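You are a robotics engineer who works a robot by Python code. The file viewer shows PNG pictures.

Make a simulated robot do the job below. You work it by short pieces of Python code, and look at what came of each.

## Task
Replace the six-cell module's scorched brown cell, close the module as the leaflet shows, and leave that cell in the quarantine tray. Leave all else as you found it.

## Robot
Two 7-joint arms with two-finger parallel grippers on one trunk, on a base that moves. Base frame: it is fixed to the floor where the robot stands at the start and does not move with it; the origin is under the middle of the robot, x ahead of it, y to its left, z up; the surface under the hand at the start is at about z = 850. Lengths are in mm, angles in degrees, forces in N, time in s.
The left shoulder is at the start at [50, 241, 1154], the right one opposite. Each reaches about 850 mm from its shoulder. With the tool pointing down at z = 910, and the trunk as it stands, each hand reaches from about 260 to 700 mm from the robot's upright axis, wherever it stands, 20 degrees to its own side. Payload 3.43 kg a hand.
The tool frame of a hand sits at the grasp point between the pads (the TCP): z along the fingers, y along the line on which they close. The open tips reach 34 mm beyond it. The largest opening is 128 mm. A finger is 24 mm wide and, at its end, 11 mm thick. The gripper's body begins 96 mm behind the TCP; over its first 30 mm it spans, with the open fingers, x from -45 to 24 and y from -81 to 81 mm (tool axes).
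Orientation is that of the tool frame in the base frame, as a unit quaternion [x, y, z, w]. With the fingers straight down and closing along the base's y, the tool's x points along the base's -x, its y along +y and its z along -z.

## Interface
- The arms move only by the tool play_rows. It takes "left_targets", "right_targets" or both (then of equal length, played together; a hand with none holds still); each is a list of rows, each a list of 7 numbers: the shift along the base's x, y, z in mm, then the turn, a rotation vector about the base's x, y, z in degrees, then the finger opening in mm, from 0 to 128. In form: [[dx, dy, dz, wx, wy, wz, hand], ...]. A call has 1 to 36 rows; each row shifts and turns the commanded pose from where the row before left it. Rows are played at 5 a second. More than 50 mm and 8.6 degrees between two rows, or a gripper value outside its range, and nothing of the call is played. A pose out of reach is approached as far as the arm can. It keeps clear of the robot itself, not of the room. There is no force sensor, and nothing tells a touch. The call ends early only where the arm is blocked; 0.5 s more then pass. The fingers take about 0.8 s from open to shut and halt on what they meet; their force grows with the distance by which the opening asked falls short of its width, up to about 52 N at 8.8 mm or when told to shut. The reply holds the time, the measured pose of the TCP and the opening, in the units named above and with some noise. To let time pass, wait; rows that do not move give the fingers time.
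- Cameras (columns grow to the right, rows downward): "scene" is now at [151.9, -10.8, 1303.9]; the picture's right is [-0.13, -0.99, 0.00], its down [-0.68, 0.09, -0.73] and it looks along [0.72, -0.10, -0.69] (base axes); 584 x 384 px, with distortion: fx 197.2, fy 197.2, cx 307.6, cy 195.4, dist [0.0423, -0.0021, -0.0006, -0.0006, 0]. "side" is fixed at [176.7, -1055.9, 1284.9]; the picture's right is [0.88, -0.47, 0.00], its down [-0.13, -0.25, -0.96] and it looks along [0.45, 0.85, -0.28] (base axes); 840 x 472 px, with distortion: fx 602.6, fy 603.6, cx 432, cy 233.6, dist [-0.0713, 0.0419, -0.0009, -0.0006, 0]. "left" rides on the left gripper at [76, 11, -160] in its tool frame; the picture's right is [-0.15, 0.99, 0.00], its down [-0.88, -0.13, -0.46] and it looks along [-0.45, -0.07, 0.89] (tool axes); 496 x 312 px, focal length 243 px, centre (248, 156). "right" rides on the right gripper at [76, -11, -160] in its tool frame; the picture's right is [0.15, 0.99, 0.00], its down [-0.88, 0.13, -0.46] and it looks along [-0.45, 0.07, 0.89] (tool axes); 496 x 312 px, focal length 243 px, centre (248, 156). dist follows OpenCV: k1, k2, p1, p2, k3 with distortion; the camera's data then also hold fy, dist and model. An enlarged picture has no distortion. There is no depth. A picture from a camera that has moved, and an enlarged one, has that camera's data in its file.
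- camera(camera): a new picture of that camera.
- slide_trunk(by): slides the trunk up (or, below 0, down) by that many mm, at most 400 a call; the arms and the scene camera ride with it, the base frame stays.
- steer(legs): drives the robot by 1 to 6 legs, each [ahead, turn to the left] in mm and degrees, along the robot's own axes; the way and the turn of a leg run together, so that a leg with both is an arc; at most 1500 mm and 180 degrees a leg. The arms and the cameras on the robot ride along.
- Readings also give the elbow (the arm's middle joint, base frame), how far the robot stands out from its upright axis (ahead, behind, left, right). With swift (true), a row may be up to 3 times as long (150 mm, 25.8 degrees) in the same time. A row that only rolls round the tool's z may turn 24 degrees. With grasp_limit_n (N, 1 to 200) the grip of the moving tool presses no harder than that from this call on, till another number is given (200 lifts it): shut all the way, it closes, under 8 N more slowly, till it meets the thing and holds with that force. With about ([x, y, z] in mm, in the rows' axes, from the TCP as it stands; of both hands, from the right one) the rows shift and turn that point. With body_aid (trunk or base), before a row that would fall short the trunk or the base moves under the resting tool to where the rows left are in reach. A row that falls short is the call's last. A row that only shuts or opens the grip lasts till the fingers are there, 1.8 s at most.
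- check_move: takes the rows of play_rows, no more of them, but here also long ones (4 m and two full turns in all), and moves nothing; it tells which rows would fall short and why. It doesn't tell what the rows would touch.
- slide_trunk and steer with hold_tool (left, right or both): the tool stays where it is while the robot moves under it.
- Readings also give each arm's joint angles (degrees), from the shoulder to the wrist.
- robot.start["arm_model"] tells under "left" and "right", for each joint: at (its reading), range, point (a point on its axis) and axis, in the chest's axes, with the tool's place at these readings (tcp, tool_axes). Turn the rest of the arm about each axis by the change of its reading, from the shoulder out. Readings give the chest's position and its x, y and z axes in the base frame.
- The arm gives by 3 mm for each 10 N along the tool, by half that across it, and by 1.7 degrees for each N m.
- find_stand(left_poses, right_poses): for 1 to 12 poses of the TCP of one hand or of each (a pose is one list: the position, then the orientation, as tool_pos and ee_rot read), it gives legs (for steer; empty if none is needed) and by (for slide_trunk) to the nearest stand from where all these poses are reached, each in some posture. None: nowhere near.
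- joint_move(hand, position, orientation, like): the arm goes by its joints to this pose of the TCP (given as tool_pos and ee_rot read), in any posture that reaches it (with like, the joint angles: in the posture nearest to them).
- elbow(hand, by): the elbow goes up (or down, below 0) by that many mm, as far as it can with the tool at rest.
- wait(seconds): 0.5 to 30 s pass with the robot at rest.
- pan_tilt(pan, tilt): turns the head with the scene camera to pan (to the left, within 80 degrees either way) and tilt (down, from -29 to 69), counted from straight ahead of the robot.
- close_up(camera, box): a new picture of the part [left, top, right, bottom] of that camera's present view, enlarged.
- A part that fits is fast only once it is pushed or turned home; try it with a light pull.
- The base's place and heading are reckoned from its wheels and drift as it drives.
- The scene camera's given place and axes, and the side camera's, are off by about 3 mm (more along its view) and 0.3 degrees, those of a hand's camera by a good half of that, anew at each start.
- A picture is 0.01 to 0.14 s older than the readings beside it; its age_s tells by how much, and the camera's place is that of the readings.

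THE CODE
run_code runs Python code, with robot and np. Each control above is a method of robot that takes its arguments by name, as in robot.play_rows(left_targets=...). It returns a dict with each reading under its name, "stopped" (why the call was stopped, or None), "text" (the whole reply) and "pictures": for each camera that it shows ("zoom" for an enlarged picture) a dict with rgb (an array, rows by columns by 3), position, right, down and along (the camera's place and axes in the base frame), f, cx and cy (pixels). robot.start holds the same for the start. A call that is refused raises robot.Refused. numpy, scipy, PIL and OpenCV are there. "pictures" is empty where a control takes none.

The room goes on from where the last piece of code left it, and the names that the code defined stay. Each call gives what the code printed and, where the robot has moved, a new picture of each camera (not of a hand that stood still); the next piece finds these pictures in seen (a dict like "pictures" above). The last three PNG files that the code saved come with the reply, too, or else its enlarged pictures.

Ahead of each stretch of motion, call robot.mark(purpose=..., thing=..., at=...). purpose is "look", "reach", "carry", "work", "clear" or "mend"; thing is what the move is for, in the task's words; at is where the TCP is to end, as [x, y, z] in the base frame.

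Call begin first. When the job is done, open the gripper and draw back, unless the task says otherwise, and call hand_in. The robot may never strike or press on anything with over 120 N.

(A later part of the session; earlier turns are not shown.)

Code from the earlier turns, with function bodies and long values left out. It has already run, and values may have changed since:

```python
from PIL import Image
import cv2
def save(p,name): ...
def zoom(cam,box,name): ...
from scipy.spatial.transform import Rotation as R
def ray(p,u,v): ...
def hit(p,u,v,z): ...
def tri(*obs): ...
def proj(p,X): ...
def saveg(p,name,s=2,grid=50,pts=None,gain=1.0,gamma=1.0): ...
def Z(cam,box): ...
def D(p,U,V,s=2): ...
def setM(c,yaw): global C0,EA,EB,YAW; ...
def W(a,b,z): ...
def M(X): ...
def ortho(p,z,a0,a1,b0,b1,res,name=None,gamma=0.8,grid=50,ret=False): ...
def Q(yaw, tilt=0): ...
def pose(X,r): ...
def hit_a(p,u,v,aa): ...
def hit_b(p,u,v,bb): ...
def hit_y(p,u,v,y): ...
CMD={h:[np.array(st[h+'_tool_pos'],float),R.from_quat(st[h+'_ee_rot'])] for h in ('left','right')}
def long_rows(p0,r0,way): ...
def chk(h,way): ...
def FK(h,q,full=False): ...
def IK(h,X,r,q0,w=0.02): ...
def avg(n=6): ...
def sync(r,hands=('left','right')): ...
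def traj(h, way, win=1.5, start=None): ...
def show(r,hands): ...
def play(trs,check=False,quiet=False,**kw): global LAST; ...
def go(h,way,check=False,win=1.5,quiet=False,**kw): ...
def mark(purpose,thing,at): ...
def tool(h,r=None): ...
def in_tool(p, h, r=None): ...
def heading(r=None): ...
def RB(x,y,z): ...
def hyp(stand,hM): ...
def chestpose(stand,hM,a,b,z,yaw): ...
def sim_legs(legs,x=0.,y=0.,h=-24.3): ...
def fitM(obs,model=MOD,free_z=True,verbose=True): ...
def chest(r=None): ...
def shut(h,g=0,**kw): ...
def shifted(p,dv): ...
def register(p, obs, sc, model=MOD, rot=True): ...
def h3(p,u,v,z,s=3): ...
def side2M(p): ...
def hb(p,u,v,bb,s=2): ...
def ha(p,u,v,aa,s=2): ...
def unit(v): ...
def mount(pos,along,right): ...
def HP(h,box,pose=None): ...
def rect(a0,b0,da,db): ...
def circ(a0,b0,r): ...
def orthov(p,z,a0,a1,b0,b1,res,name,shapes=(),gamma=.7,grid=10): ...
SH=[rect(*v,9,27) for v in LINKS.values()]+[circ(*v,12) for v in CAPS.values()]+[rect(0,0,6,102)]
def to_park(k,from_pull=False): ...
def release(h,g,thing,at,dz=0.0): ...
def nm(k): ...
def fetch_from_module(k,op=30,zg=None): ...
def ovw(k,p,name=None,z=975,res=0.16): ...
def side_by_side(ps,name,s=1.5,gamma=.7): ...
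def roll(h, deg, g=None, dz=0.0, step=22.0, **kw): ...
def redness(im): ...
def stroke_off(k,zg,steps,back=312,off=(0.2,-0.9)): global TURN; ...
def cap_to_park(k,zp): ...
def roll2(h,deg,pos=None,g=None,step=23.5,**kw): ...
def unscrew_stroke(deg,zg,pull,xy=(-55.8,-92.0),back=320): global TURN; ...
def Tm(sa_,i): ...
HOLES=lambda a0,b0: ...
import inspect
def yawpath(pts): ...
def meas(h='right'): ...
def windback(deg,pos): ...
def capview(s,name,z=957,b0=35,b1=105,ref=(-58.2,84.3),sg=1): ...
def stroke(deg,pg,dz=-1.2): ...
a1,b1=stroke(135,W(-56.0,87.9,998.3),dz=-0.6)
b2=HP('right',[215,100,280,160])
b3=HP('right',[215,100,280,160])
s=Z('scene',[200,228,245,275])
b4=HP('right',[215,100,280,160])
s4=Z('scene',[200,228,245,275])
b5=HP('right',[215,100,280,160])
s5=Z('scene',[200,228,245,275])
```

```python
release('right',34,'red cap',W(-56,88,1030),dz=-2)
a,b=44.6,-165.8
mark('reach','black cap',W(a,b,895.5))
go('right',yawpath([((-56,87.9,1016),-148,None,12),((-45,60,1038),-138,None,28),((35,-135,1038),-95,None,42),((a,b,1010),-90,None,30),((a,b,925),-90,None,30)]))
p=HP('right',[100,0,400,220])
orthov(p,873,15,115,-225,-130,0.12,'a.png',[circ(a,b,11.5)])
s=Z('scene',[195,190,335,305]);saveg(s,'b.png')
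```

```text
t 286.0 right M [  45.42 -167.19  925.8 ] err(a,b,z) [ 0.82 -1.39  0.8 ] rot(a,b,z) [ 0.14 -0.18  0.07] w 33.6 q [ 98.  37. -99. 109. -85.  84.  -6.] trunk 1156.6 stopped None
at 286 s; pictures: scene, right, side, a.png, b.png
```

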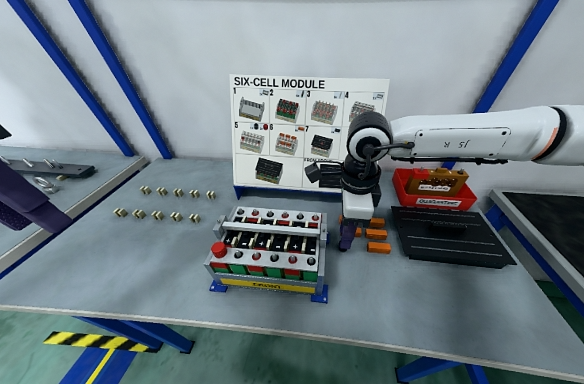

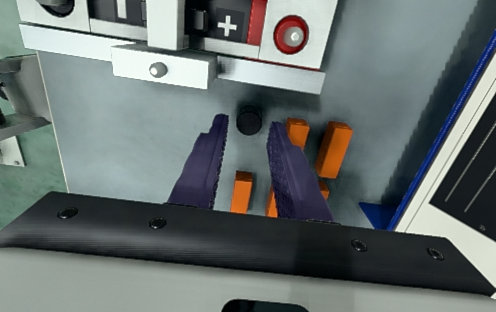

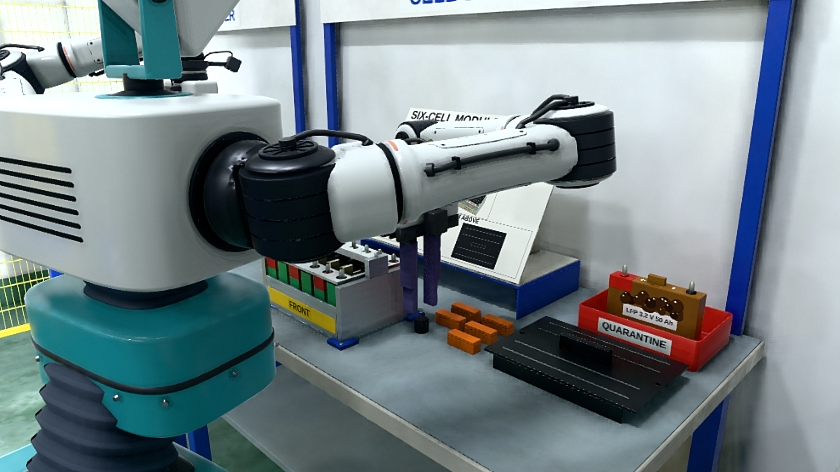

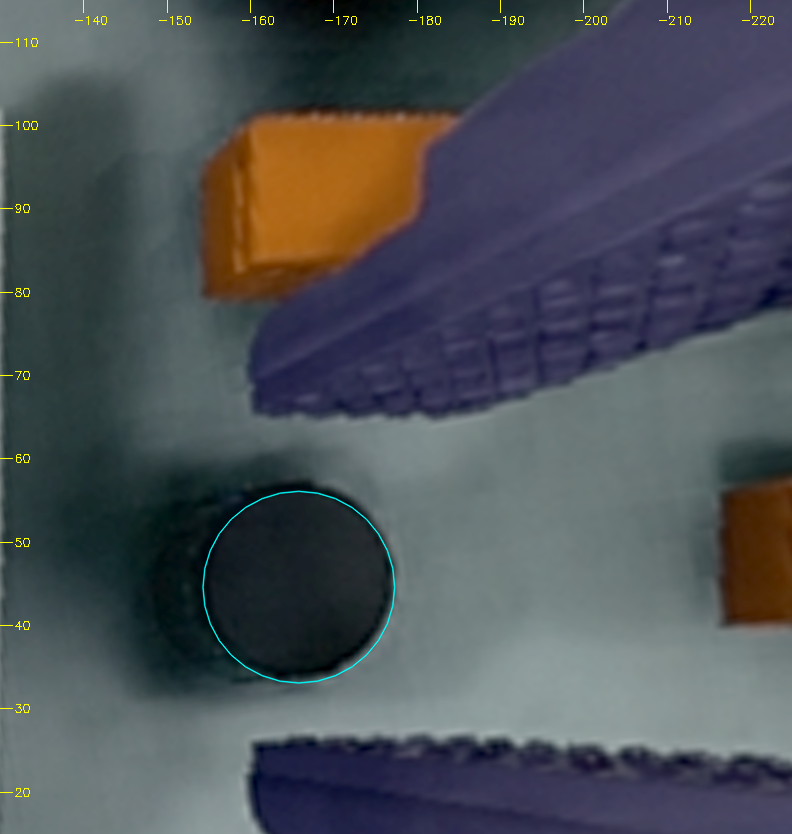

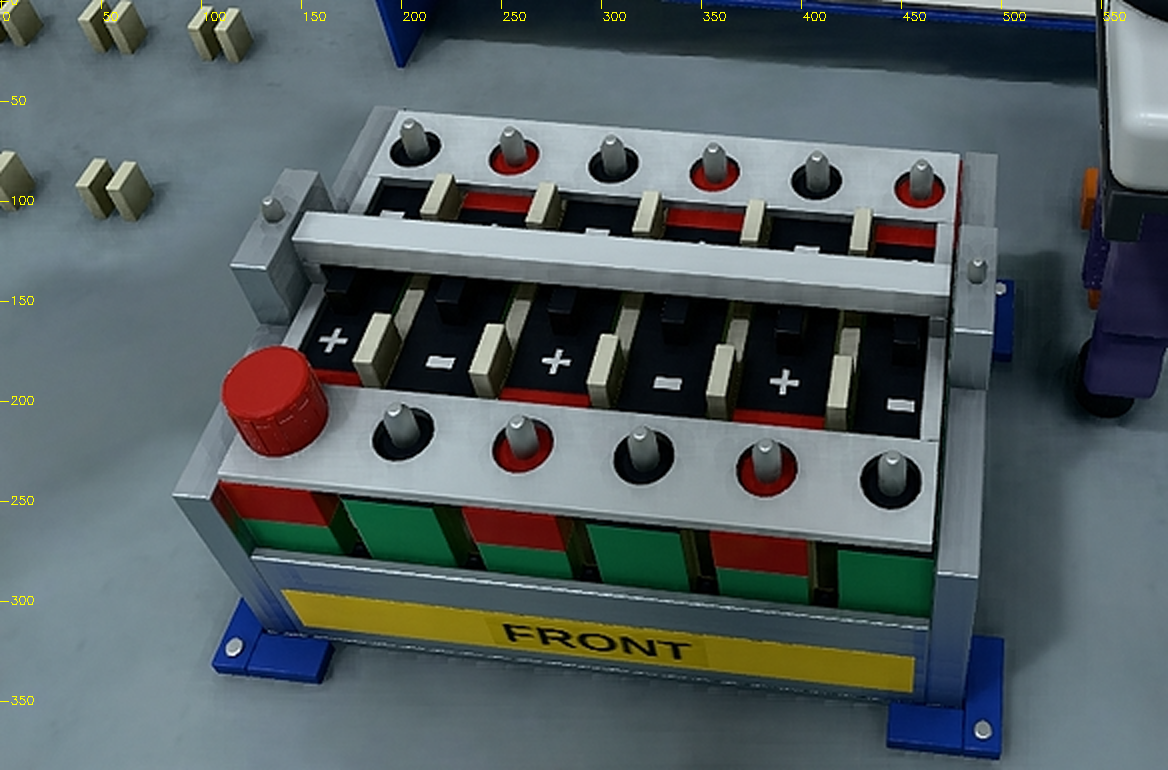

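```python
go('right',[(W(44.7,-166.2,895.5),None,None,12)])
shut('right')
p=HP('right',[200,70,300,170])
orthov(p,873.0,25,65,-190,-143,0.08,'a.png',[circ(44.7,-166.2,11.7)],gamma=.5)
WAY=yawpath([((44.7,-166.2,930),-90,None,18),((42,-165,1030),-70,None,35),((20,-150,1050),-35,None,35),((-45,-105,1048),55,None,35),((-55.8,-91.5,1034),85,None,15),((-55.8,-91.5,1015),88,None,8)])
go('right',WAY,check=True)
mark('carry','black cap',W(-55.8,-91.5,1001.5))
go('right',WAY)
p=HP('right',[100,0,400,220])
orthov(p,966.5,-85,70,-125,0,0.16,'b.png',[circ(-55.8+110*j,-91.5+35.6*i,2) for i in (0,1,2) for j in (0,1)])
s=Z('scene',[285,225,340,280]);saveg(s,'c.png',gamma=.6)
```

```text
t 287.2 right M [  46.47 -165.73  896.9 ] err(a,b,z) [1.77 0.47 1.4 ] rot(a,b,z) [ 0.14 -0.18  0.07] w 33.6 q [  97.   37. -102.  108.  -88.   80.   -6.] trunk 1154.7 stopped None
t 287.7 right M [  46.35 -165.8   896.9 ] err(a,b,z) [1.65 0.4  1.4 ] rot(a,b,z) [ 0.14 -0.18  0.07] w 22.6 q [  97.   37. -102.  108.  -88.   80.   -6.] trunk 1154.7 stopped None
28 rows; every row is in reach
t 293.6 right M [ -54.42  -92.25 1016.8 ] err(a,b,z) [ 1.38 -0.75  1.8 ] rot(a,b,z) [-0.07  0.09  0.03] w 22.6 q [  97.   21.  -78.  113.  -78.  101. -161.] trunk 1155.9 stopped None
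at 294 s; pictures: scene, right, side, a.png, b.png, c.png
```

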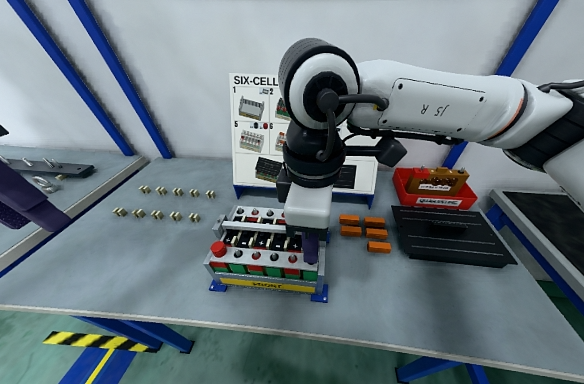

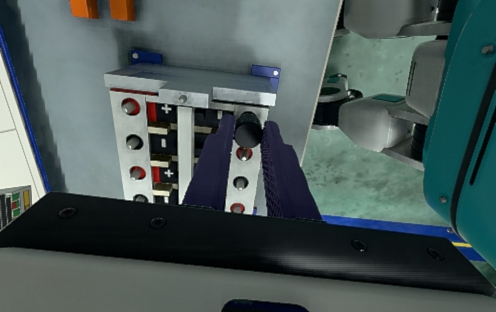

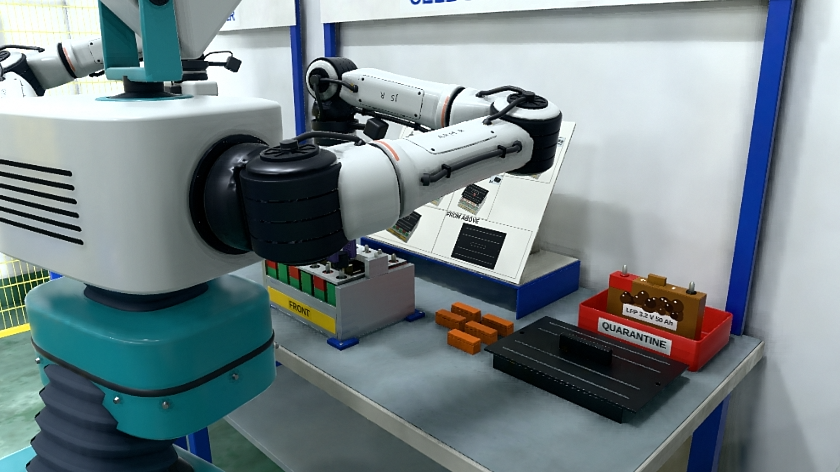

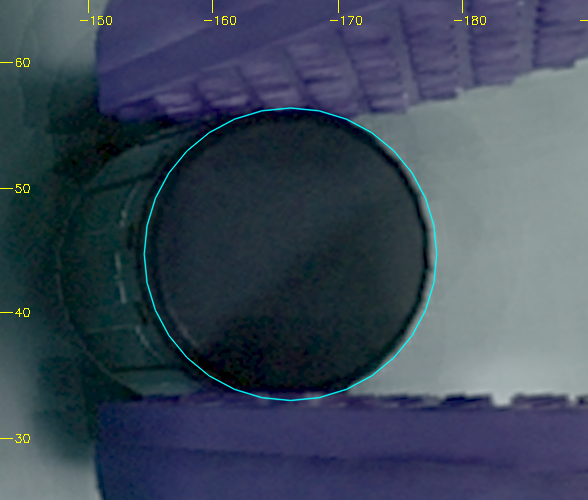

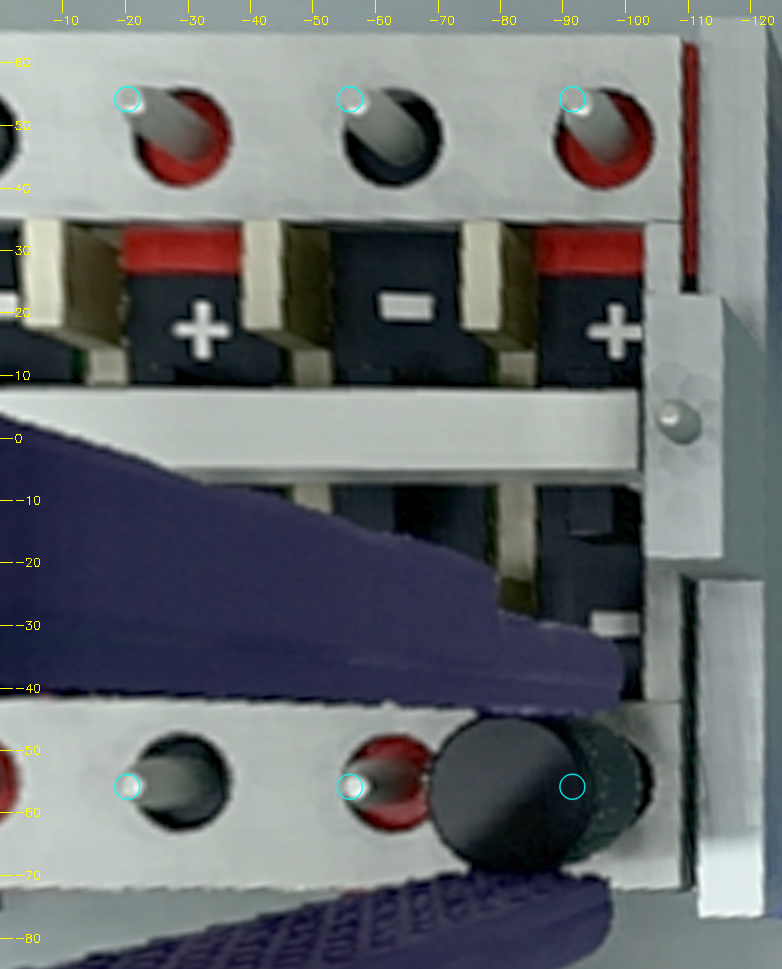

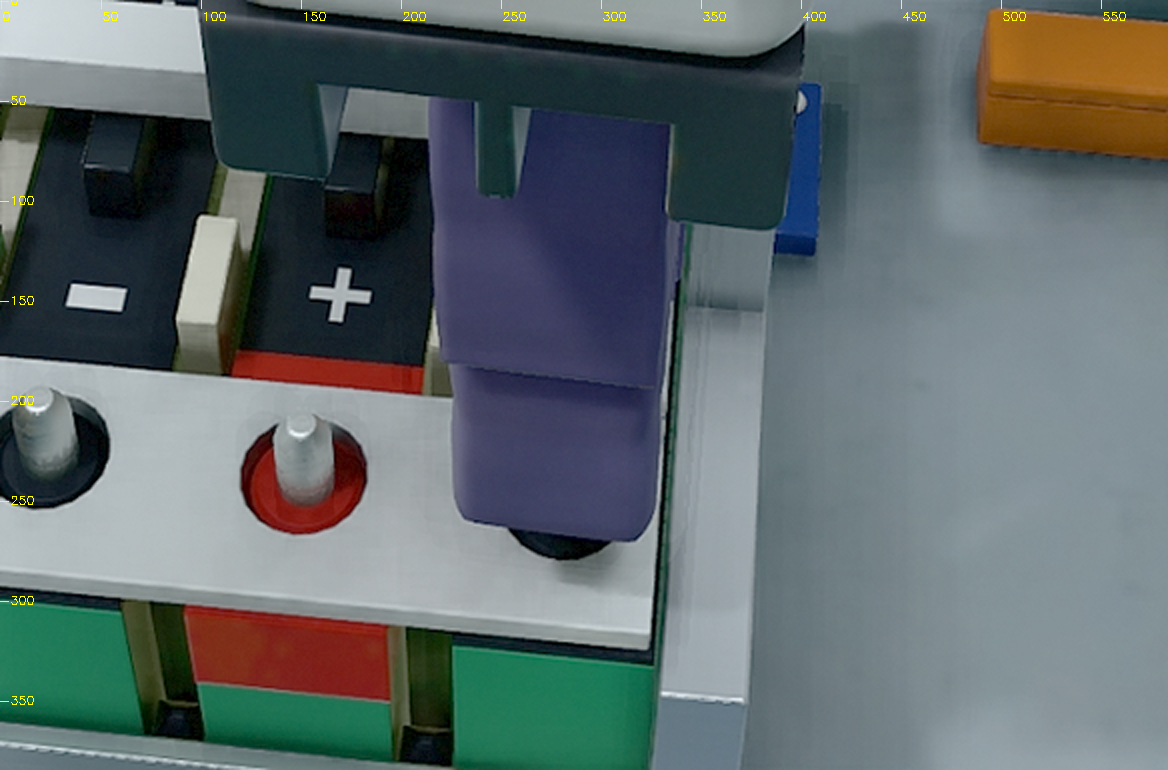

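```python
go('right',[(W(-55.8,-91.6,1003.5),None,None,3.2)],win=0.5)
dz=meas()[0][2]-1003.5
if dz<3:
    go('right',[(W(-55.8,-91.6,999.5),None,None,2.2)],win=0.5)
p=HP('right',[100,0,400,220],meas())
orthov(p,966.5,-85,70,-125,0,0.16,'b.png',[circ(-55.8+110*j,-91.5+35.6*i,2) for i in (0,1,2) for j in (0,1)])
```

```text
t 294.9 right M [ -56.06  -91.46 1003.7 ] err(a,b,z) [-0.26  0.14  0.2 ] rot(a,b,z) [-0.25 -0.04 -0.06] w 22.6 q [  95.   21.  -79.  114.  -80.  100. -161.] trunk 1155.9 stopped None
t 295.9 right M [ -55.42  -91.02 1002.2 ] err(a,b,z) [0.38 0.58 2.7 ] rot(a,b,z) [-0.13  0.19  0.03] w 22.6 q [  95.   22.  -80.  114.  -80.   99. -161.] trunk 1158.3 stopped None
at 296 s; pictures: scene, right, side, b.png
```

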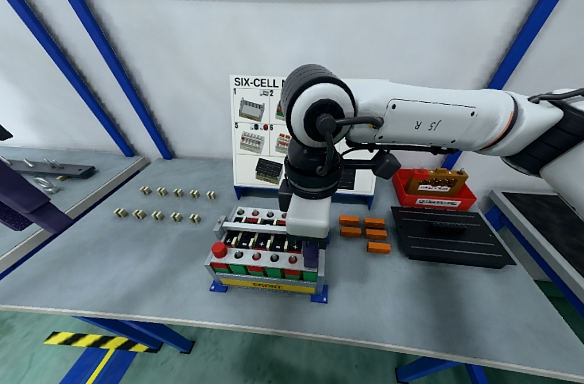

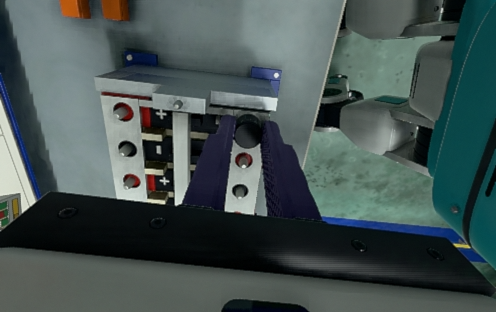

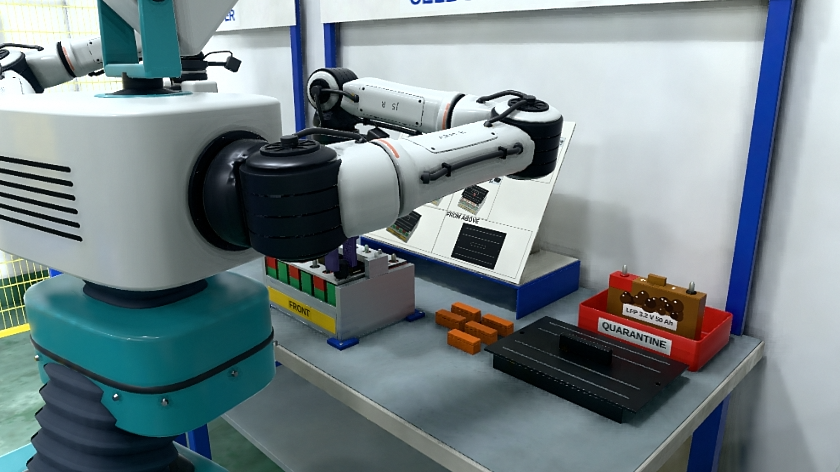

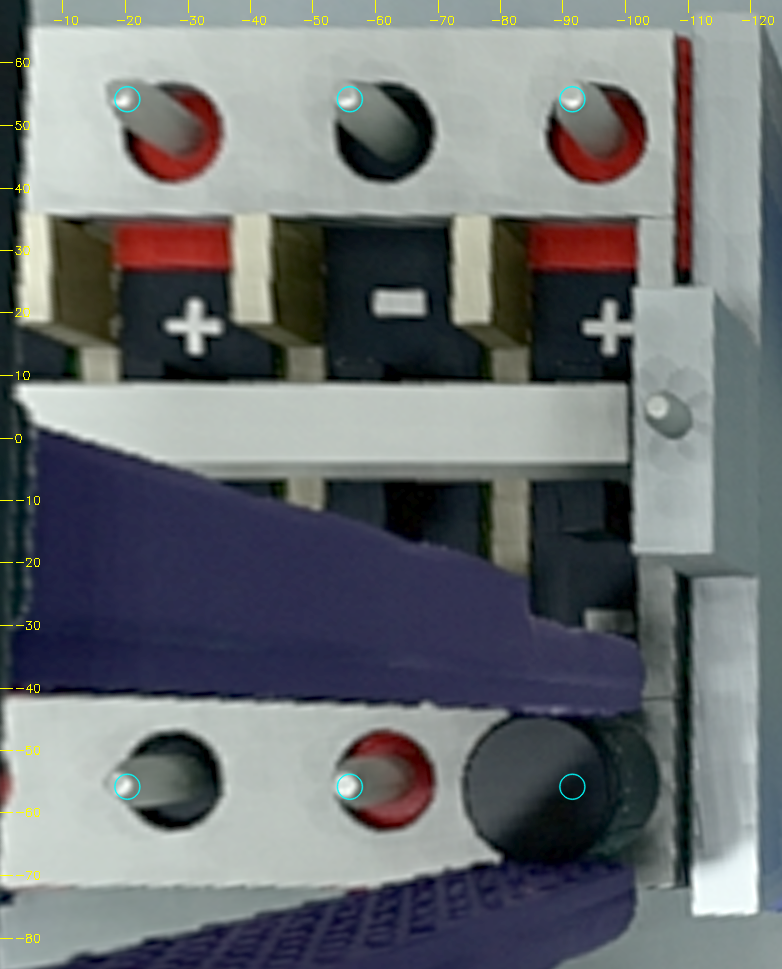

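```python
mark('work','black cap',W(-55.6,-90.7,998))
c0=HP('right',[215,100,280,160])
roll2('right',-320,pos=W(-55.6,-90.8,999.2))
c1=HP('right',[215,100,280,160])
PG=W(-55.6,-90.8,998.7)
windback(320,PG)
c2=HP('right',[215,100,280,160])
side_by_side([c0,c1,c2],'a.png',1.2,.45)
sB1=Z('side',[310,235,370,290]);saveg(sB1,'b.png',s=1.3,gamma=.5)
```

```text
t 299.5 right M [ -55.52  -91.72 1000.3 ] err(a,b,z) [ 0.08 -0.92  1.1 ] rot(a,b,z) [-0.32 -0.06 -0.24] w 22.5 q [ 121.   20. -106.  114.  -65.   75.  152.] trunk 1156.7 stopped None
t 303.3 right M [-55.78 -91.54 999.5 ] err(a,b,z) [-0.18 -0.74  0.8 ] rot(a,b,z) [0.05 0.32 0.19] w 32.5 q [  95.   22.  -80.  114.  -81.   99. -161.] trunk 1156.4 stopped None
at 303 s; pictures: scene, right, side, a.png, b.png
```

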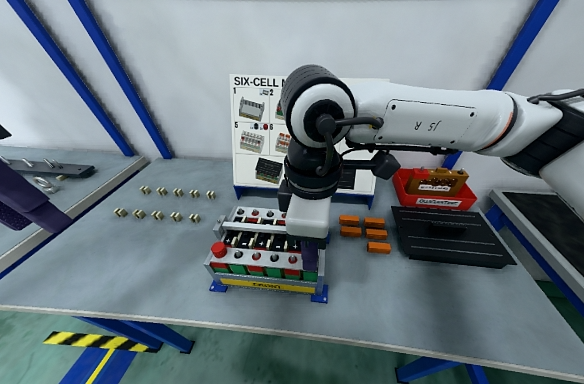

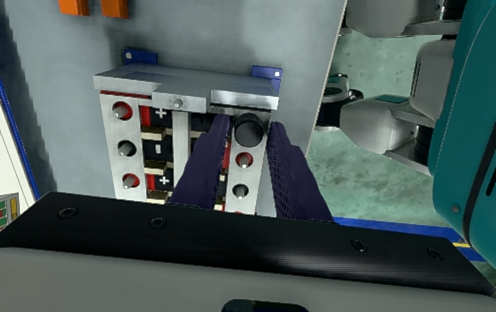

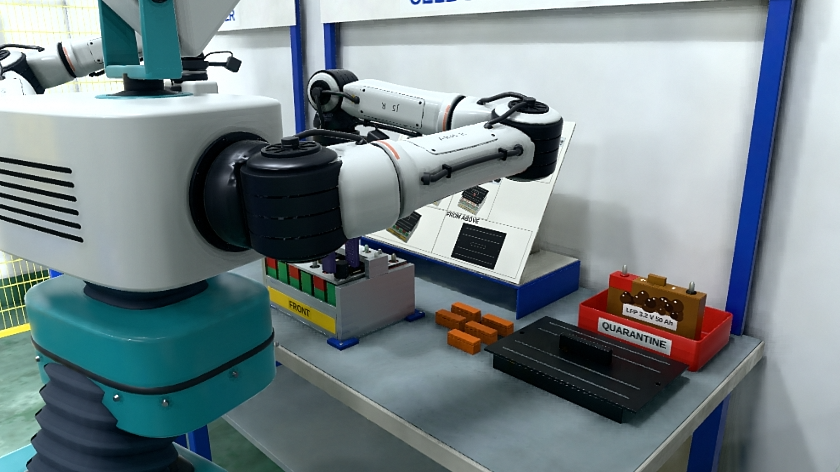

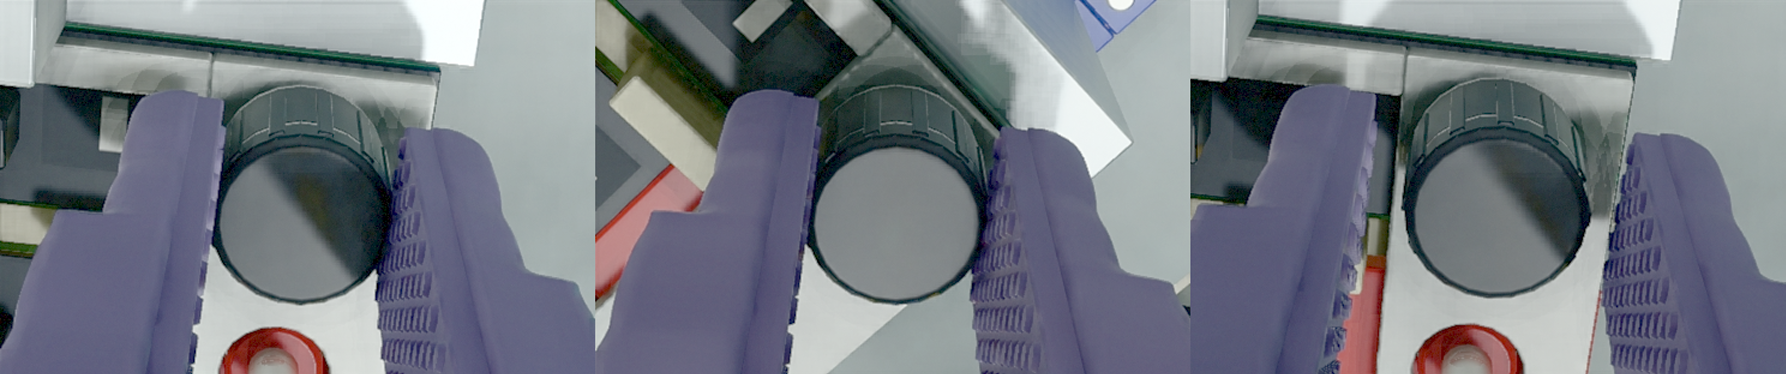

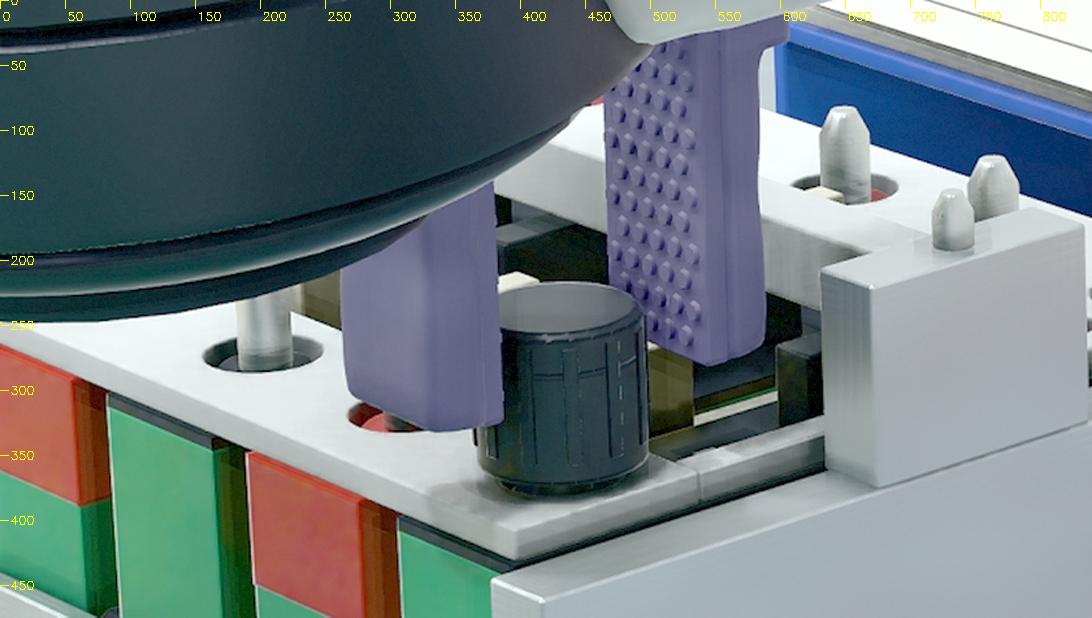

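```python
PG=W(-55.7,-90.9,998.5)
a1,b1=stroke(320,PG)
windback(320,PG)
sB2=Z('side',[310,235,370,290])
a2,b2=stroke(320,PG)
windback(300,PG)
sB3=Z('side',[310,235,370,290])
side_by_side([a1,b1,a2,b2],'a.png',0.9,.45)
im=np.hstack([np.asarray(q['rgb'])[190:420,330:540] for q in (sB1,sB2,sB3)]);im=(255*(im/255.)**.5).astype('uint8')
Image.fromarray(cv2.resize(im,None,fx=2.4,fy=2.4,interpolation=cv2.INTER_CUBIC)).save('b.png')
```

```text
t 307.9 right M [-55.77 -90.82 998.1 ] err(a,b,z) [-0.07  0.08  0.8 ] rot(a,b,z) [0.13 0.19 0.12] w 22.5 q [ 120.   21. -105.  114.  -65.   76.  152.] trunk 1154.8 stopped None
t 312.3 right M [-55.33 -92.51 999.4 ] err(a,b,z) [ 0.37 -1.61  0.9 ] rot(a,b,z) [0.25 0.04 0.03] w 32.6 q [  94.   22.  -79.  114.  -81.  100. -161.] trunk 1155.8 stopped None
t 316.7 right M [-55.16 -91.21 999.  ] err(a,b,z) [ 0.54 -0.31  1.7 ] rot(a,b,z) [ 0.03 -0.16 -0.46] w 22.4 q [ 119.   21. -104.  114.  -66.   77.  153.] trunk 1155.6 stopped None
t 320.5 right M [-56.67 -91.39 998.5 ] err(a,b,z) [-0.97 -0.49  0.  ] rot(a,b,z) [ 0.1  -0.21  0.38] w 33.7 q [  96.   22.  -80.  114.  -80.   99. -141.] trunk 1153.0 stopped None
at 320 s; pictures: scene, right, side, a.png, b.png
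```

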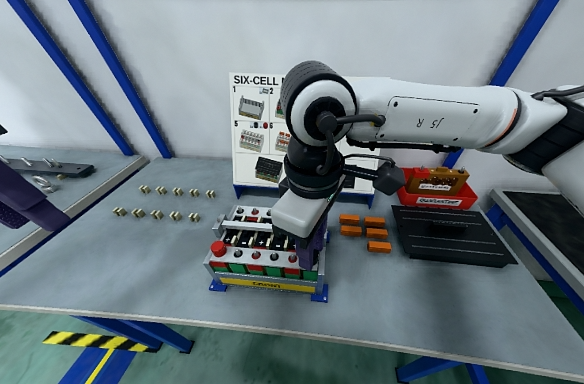

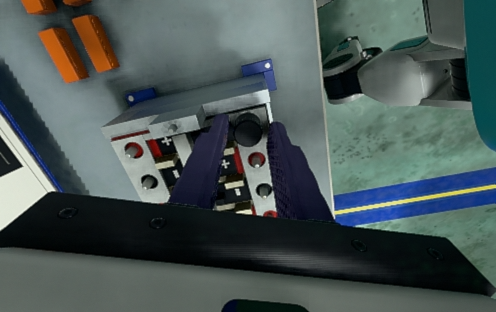

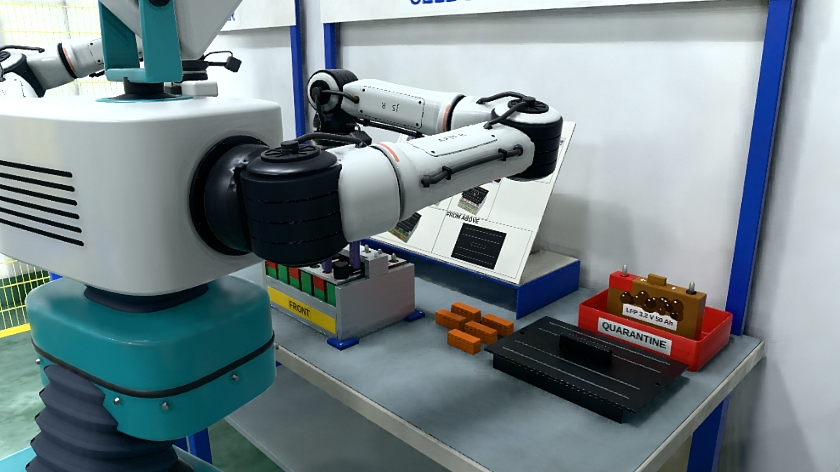

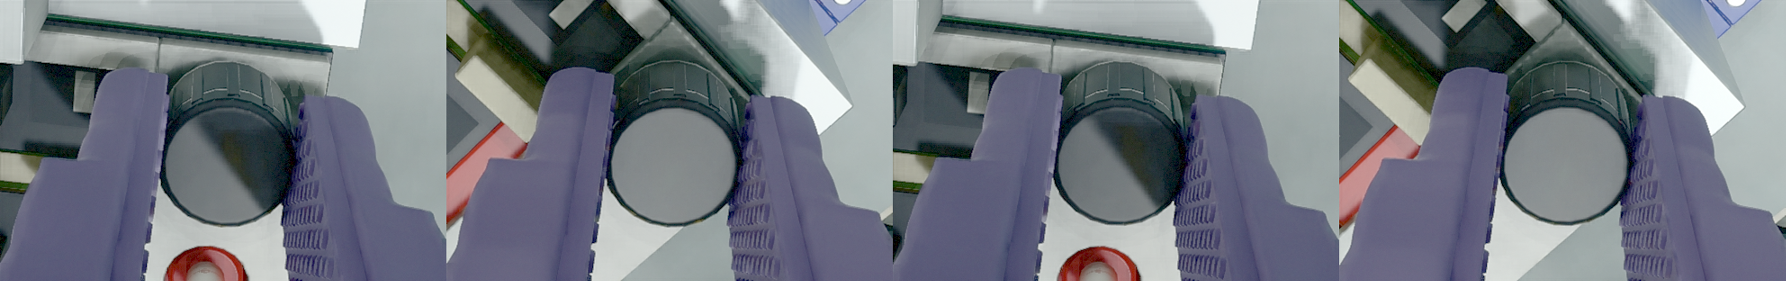

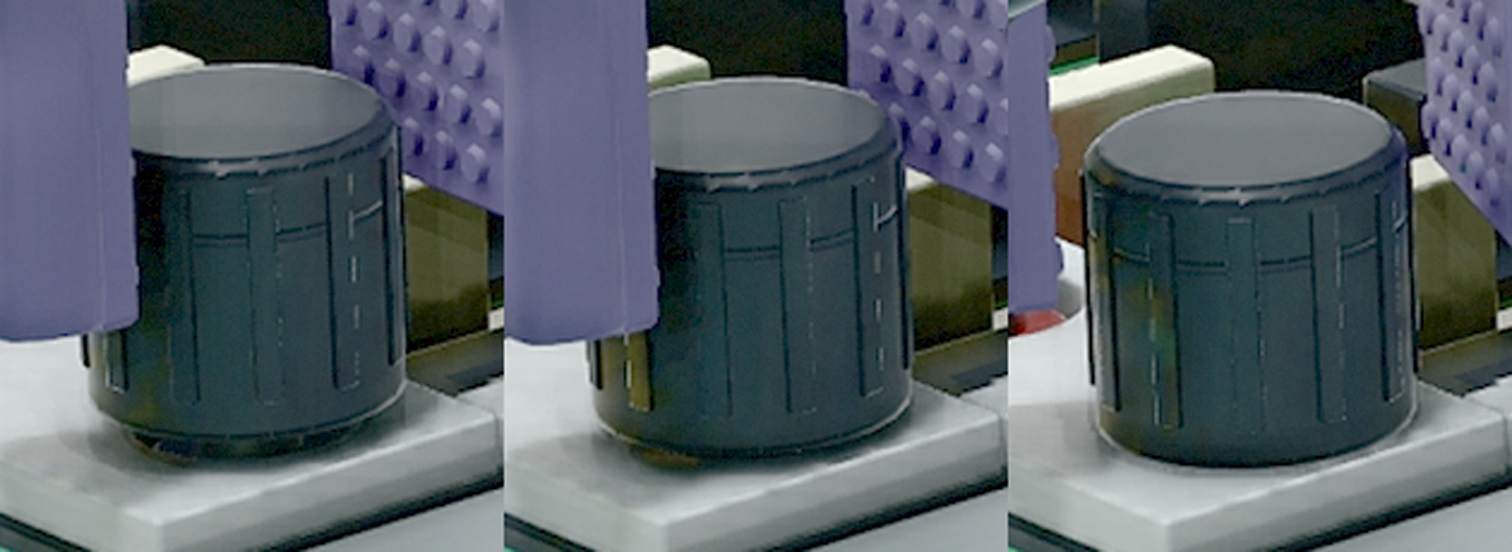

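```python
PG=W(-55.7,-90.6,998.0)
go('right',[(PG,None,0,10,1)],win=0,quiet=True)
a1=HP('right',[215,100,280,160])
p,r=CMD['right'];tr=[(p+[0,0,-0.5],r,0)];ang=0
for d in [23,23,23,23,20,16,13,11,10,8]:
    ang+=d;tr.append((p+[0,0,-0.5],R.from_rotvec([0,0,-np.radians(ang)])*r,0))
print(ang);play({'right':tr})
b1=HP('right',[215,100,280,160]);sB4=Z('side',[310,235,370,290])
side_by_side([a1,b1],'a.png',1.5,.45)
saveg(sB4,'b.png',s=1.3,gamma=.5)
```

```text
170
t 323.8 right M [-56.01 -91.27 998.7 ] err(a,b,z) [-0.31 -0.67  1.2 ] rot(a,b,z) [0.2  0.12 0.43] w 22.4 q [106.  22. -91. 114. -75.  88.  26.] trunk 1156.9 stopped None
at 324 s; pictures: scene, right, side, a.png, b.png
```

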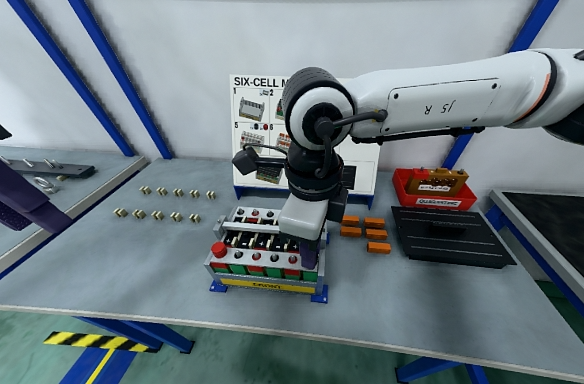

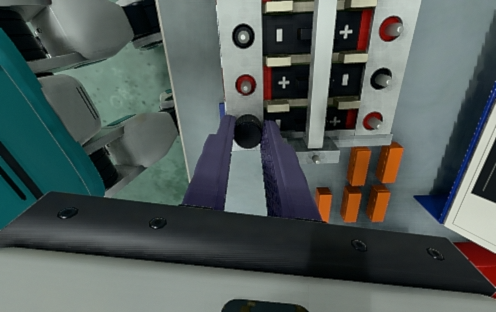

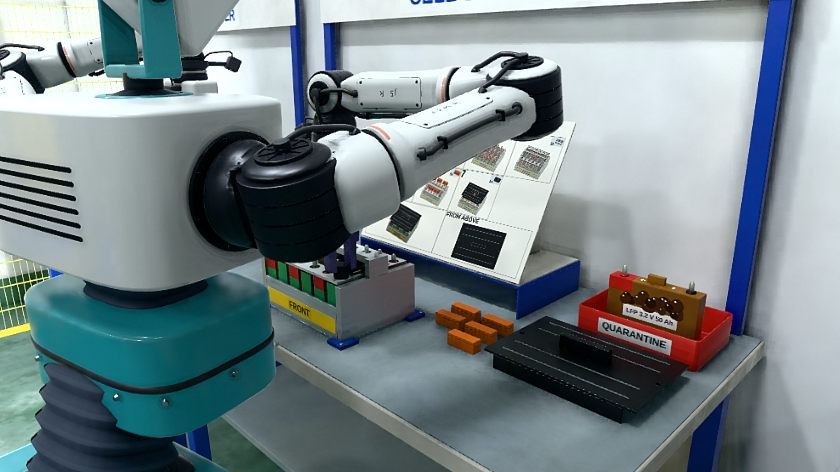

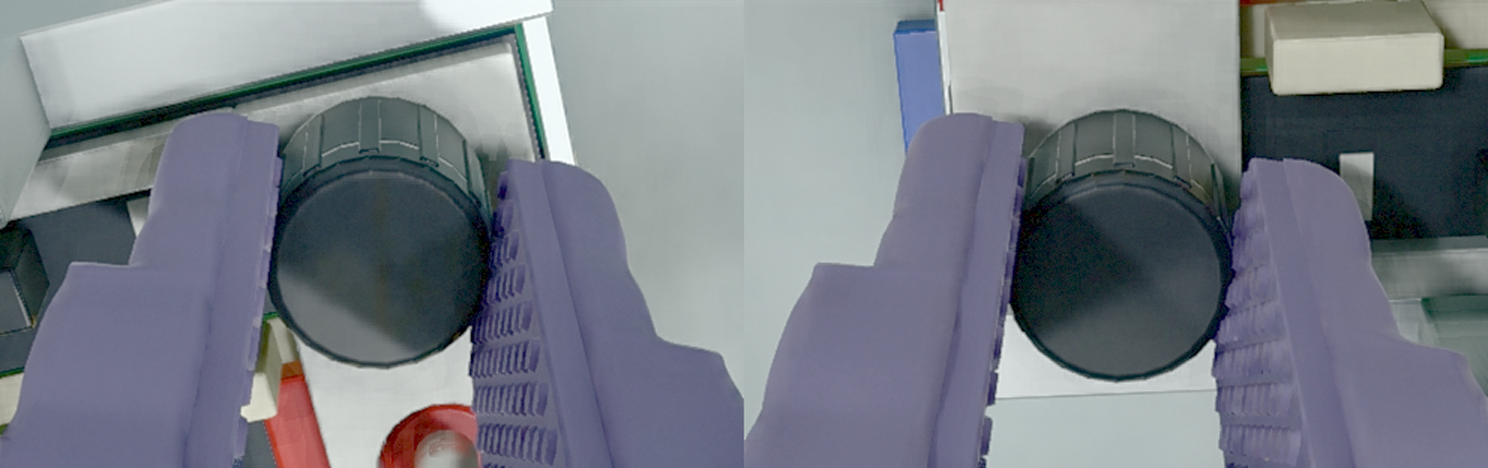

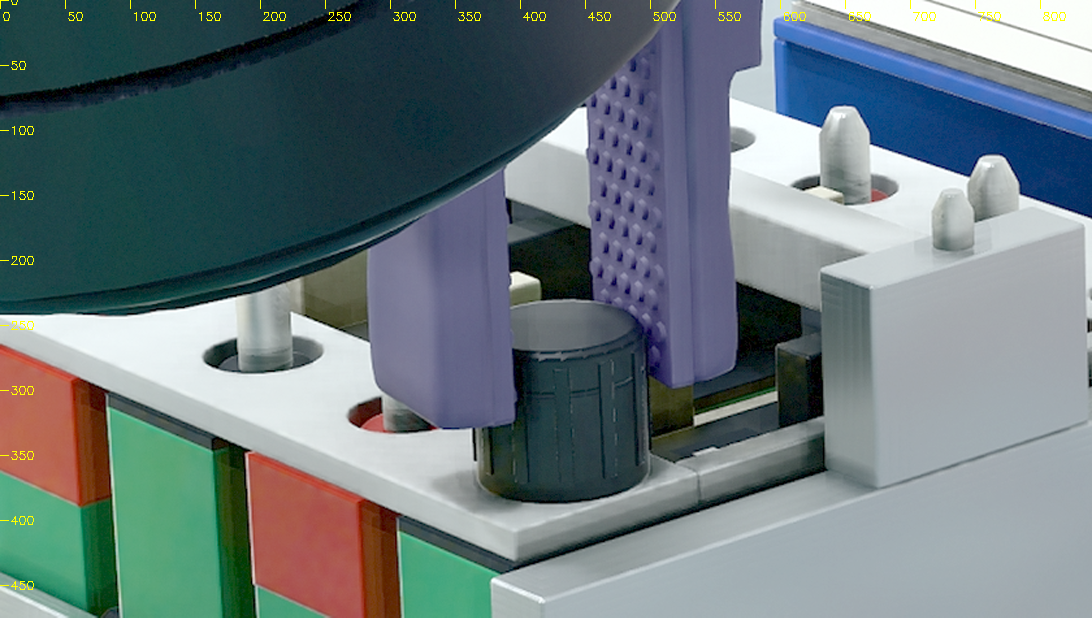

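```python
roll2('right',-12,step=6)
b2=HP('right',[215,100,280,160]);sB5=Z('side',[310,235,370,290])
go('right',[(W(-55.7,-90.6,1002),None,None,2.5)])
b3=HP('right',[215,100,280,160]);sB6=Z('side',[310,235,370,290])
side_by_side([b1,b2,b3],'a.png',1.2,.45)
im=np.hstack([np.asarray(q['rgb'])[190:420,330:540] for q in (sB4,sB5,sB6)]);im=(255*(im/255.)**.5).astype('uint8')
Image.fromarray(cv2.resize(im,None,fx=2.4,fy=2.4,interpolation=cv2.INTER_CUBIC)).save('b.png')
```

```text
t 324.5 right M [-55.91 -91.3  998.8 ] err(a,b,z) [-0.21 -0.7   1.3 ] rot(a,b,z) [0.21 0.1  0.76] w 22.9 q [107.  22. -92. 114. -74.  88.  38.] trunk 1156.8 stopped None
t 325.3 right M [-55.79 -91.23 998.8 ] err(a,b,z) [-0.09 -0.63 -3.2 ] rot(a,b,z) [0.21 0.1  0.52] w 22.9 q [107.  22. -92. 114. -74.  88.  38.] trunk 1156.6 stopped None
at 325 s; pictures: scene, right, side, a.png, b.png
```

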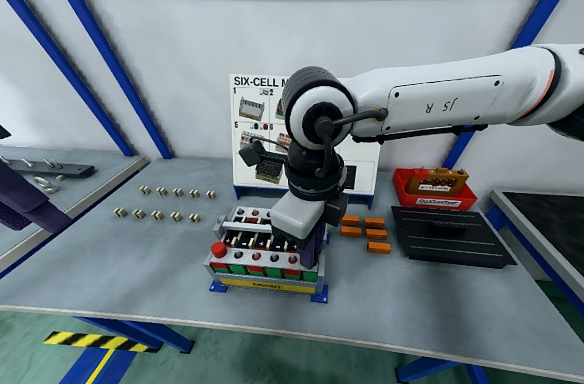

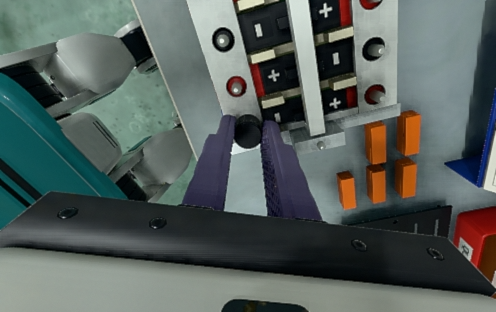

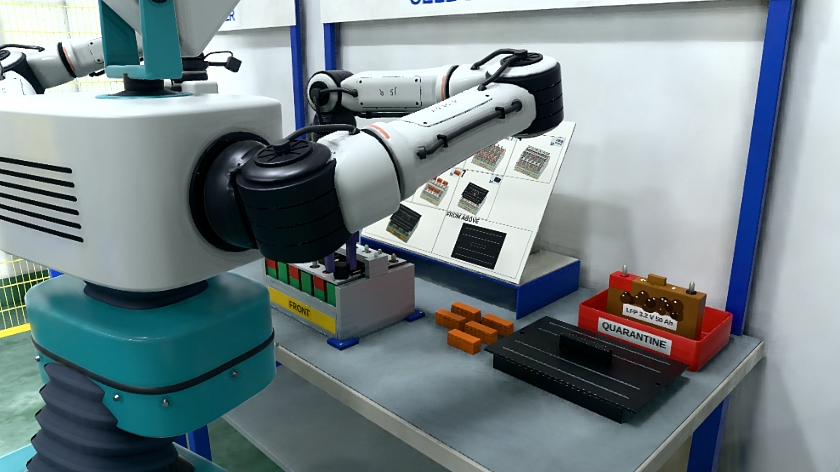

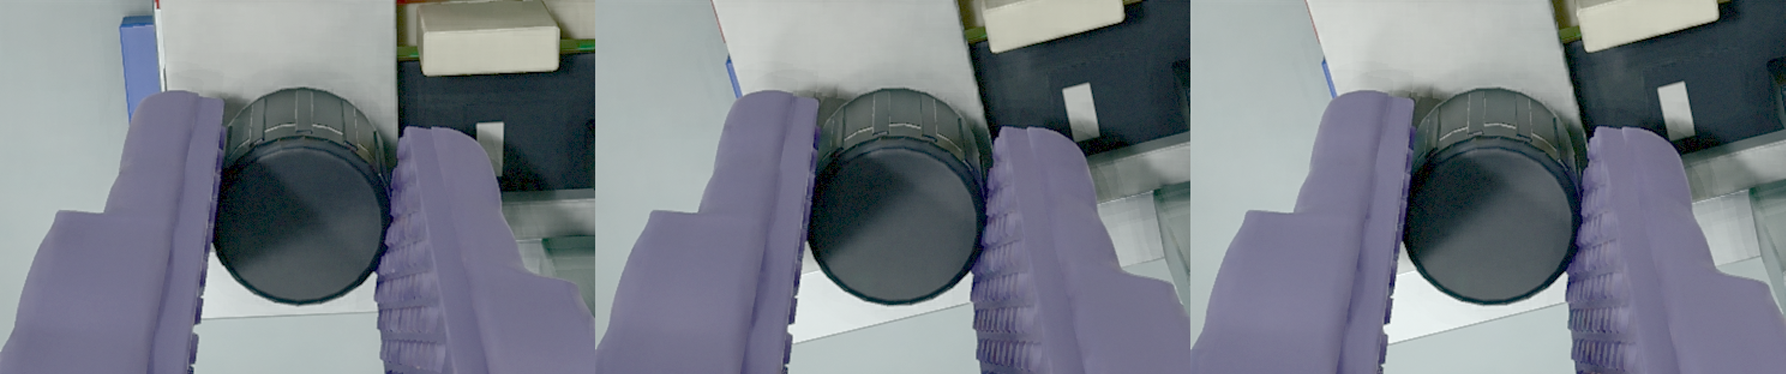

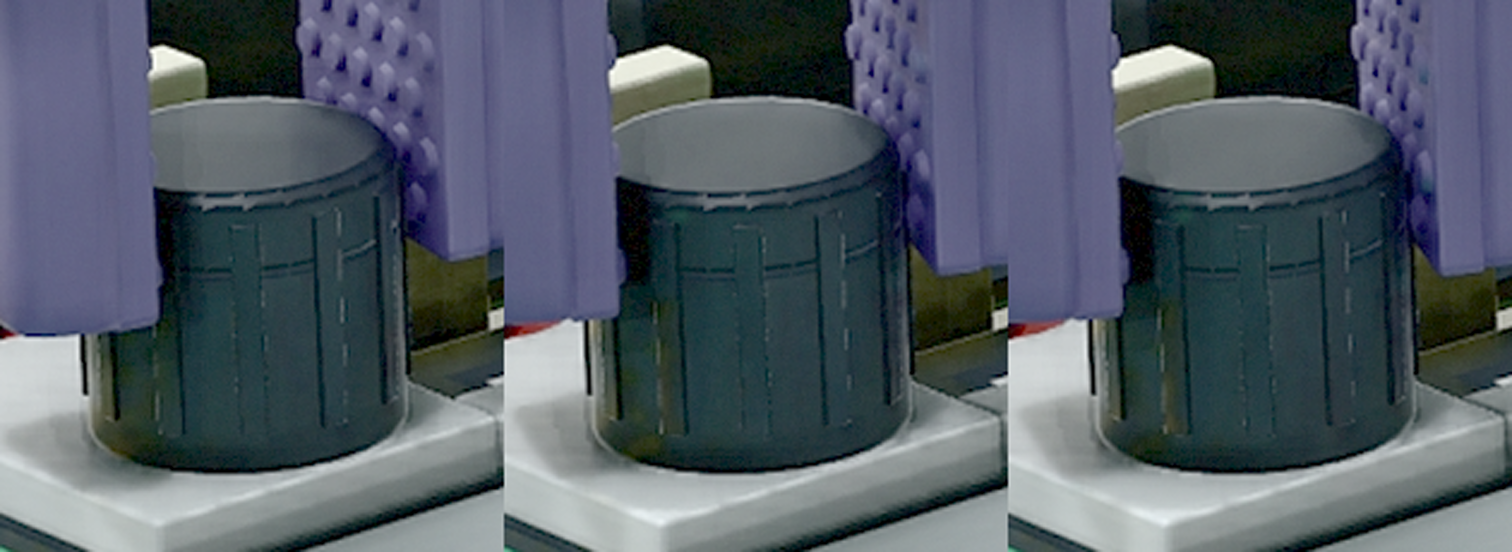

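```python
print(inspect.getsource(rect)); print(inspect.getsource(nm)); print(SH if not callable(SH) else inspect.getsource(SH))
release('right',33,'black cap',W(-55.7,-90.6,1030),dz=-2)
a,b=49.0,-254.5
mark('reach','link',W(a,b,896.3))
go('right',yawpath([((-55.7,-90.6,1016),-114,None,12),((-48,-112,1036),-108,30,25),((10,-200,1030),-95,None,40),((a,b,985),-90,None,35),((a,b,925),-90,None,30)]))
p=HP('right',[100,0,400,220])
orthov(p,873,15,155,-295,-150,0.15,'a.png',[rect(a,b,17.5,54) if len(inspect.signature(rect).parameters)==4 else circ(a,b,5)])
s=Z('scene',[195,190,335,305]);saveg(s,'b.png')
```

```text
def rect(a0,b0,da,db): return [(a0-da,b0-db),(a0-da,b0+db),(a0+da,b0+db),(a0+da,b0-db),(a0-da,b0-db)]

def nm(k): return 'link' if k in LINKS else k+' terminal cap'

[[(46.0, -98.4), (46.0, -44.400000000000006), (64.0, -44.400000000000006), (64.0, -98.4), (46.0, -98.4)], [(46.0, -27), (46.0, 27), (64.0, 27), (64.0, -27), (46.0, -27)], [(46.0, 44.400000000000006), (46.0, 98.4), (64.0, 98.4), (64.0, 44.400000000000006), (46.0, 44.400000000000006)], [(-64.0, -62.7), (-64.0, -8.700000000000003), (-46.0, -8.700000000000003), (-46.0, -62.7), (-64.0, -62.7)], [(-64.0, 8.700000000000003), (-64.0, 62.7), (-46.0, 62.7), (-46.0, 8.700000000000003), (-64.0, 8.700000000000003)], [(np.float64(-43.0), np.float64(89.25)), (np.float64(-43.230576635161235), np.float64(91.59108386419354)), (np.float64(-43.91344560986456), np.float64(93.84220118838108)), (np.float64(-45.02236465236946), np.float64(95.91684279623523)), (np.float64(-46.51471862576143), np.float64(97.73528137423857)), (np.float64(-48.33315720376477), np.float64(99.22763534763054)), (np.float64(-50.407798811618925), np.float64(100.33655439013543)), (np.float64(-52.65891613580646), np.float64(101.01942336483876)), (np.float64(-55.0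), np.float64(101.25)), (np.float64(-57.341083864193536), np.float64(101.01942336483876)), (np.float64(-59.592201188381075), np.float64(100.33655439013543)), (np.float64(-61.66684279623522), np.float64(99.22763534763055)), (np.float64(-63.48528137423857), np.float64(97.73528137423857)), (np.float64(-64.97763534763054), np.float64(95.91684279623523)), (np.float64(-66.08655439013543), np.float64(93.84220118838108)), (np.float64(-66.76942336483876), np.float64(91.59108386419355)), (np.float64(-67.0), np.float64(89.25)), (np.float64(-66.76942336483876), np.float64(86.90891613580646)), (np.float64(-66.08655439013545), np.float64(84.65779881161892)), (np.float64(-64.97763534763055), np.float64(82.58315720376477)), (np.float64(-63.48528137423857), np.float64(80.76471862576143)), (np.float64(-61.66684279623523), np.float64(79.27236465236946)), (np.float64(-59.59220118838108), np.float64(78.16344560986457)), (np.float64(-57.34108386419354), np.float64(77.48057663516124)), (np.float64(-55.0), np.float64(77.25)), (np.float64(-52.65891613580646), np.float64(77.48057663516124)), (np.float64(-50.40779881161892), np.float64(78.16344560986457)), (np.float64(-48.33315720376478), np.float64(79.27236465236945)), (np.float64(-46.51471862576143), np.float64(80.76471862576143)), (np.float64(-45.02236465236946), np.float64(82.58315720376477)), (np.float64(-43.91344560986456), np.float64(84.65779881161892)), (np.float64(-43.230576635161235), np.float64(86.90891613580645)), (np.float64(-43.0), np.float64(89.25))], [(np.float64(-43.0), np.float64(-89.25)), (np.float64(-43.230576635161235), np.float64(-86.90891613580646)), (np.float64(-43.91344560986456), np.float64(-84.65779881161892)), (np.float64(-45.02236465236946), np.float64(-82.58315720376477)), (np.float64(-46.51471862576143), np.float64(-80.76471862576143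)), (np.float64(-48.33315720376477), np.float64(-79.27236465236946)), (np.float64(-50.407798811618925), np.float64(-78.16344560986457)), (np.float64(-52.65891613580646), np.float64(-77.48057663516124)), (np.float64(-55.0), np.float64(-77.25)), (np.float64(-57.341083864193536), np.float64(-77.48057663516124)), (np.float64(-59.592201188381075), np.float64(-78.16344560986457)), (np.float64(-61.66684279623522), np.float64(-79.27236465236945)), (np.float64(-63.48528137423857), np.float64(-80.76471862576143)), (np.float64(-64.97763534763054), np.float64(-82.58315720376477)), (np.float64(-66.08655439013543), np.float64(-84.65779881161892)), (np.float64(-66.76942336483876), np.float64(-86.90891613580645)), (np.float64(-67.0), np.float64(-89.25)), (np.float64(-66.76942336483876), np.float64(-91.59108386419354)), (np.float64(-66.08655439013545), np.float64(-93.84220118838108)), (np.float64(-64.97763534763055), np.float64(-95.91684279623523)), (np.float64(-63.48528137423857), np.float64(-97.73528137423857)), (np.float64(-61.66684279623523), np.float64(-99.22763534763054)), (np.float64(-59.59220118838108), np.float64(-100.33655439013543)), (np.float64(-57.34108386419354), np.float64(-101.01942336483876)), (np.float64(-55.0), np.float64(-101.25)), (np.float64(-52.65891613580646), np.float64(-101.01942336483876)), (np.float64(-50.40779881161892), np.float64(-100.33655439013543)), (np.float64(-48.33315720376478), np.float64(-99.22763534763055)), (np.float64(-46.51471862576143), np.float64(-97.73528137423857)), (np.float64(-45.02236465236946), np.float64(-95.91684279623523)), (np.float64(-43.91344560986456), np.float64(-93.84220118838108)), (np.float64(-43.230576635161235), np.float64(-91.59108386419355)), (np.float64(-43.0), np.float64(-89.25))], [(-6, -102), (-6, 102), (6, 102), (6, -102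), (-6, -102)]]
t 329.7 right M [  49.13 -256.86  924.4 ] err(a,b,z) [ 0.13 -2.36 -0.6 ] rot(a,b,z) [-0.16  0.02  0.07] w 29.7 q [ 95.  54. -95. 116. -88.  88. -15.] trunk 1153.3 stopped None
at 330 s; pictures: scene, right, side, a.png, b.png
```

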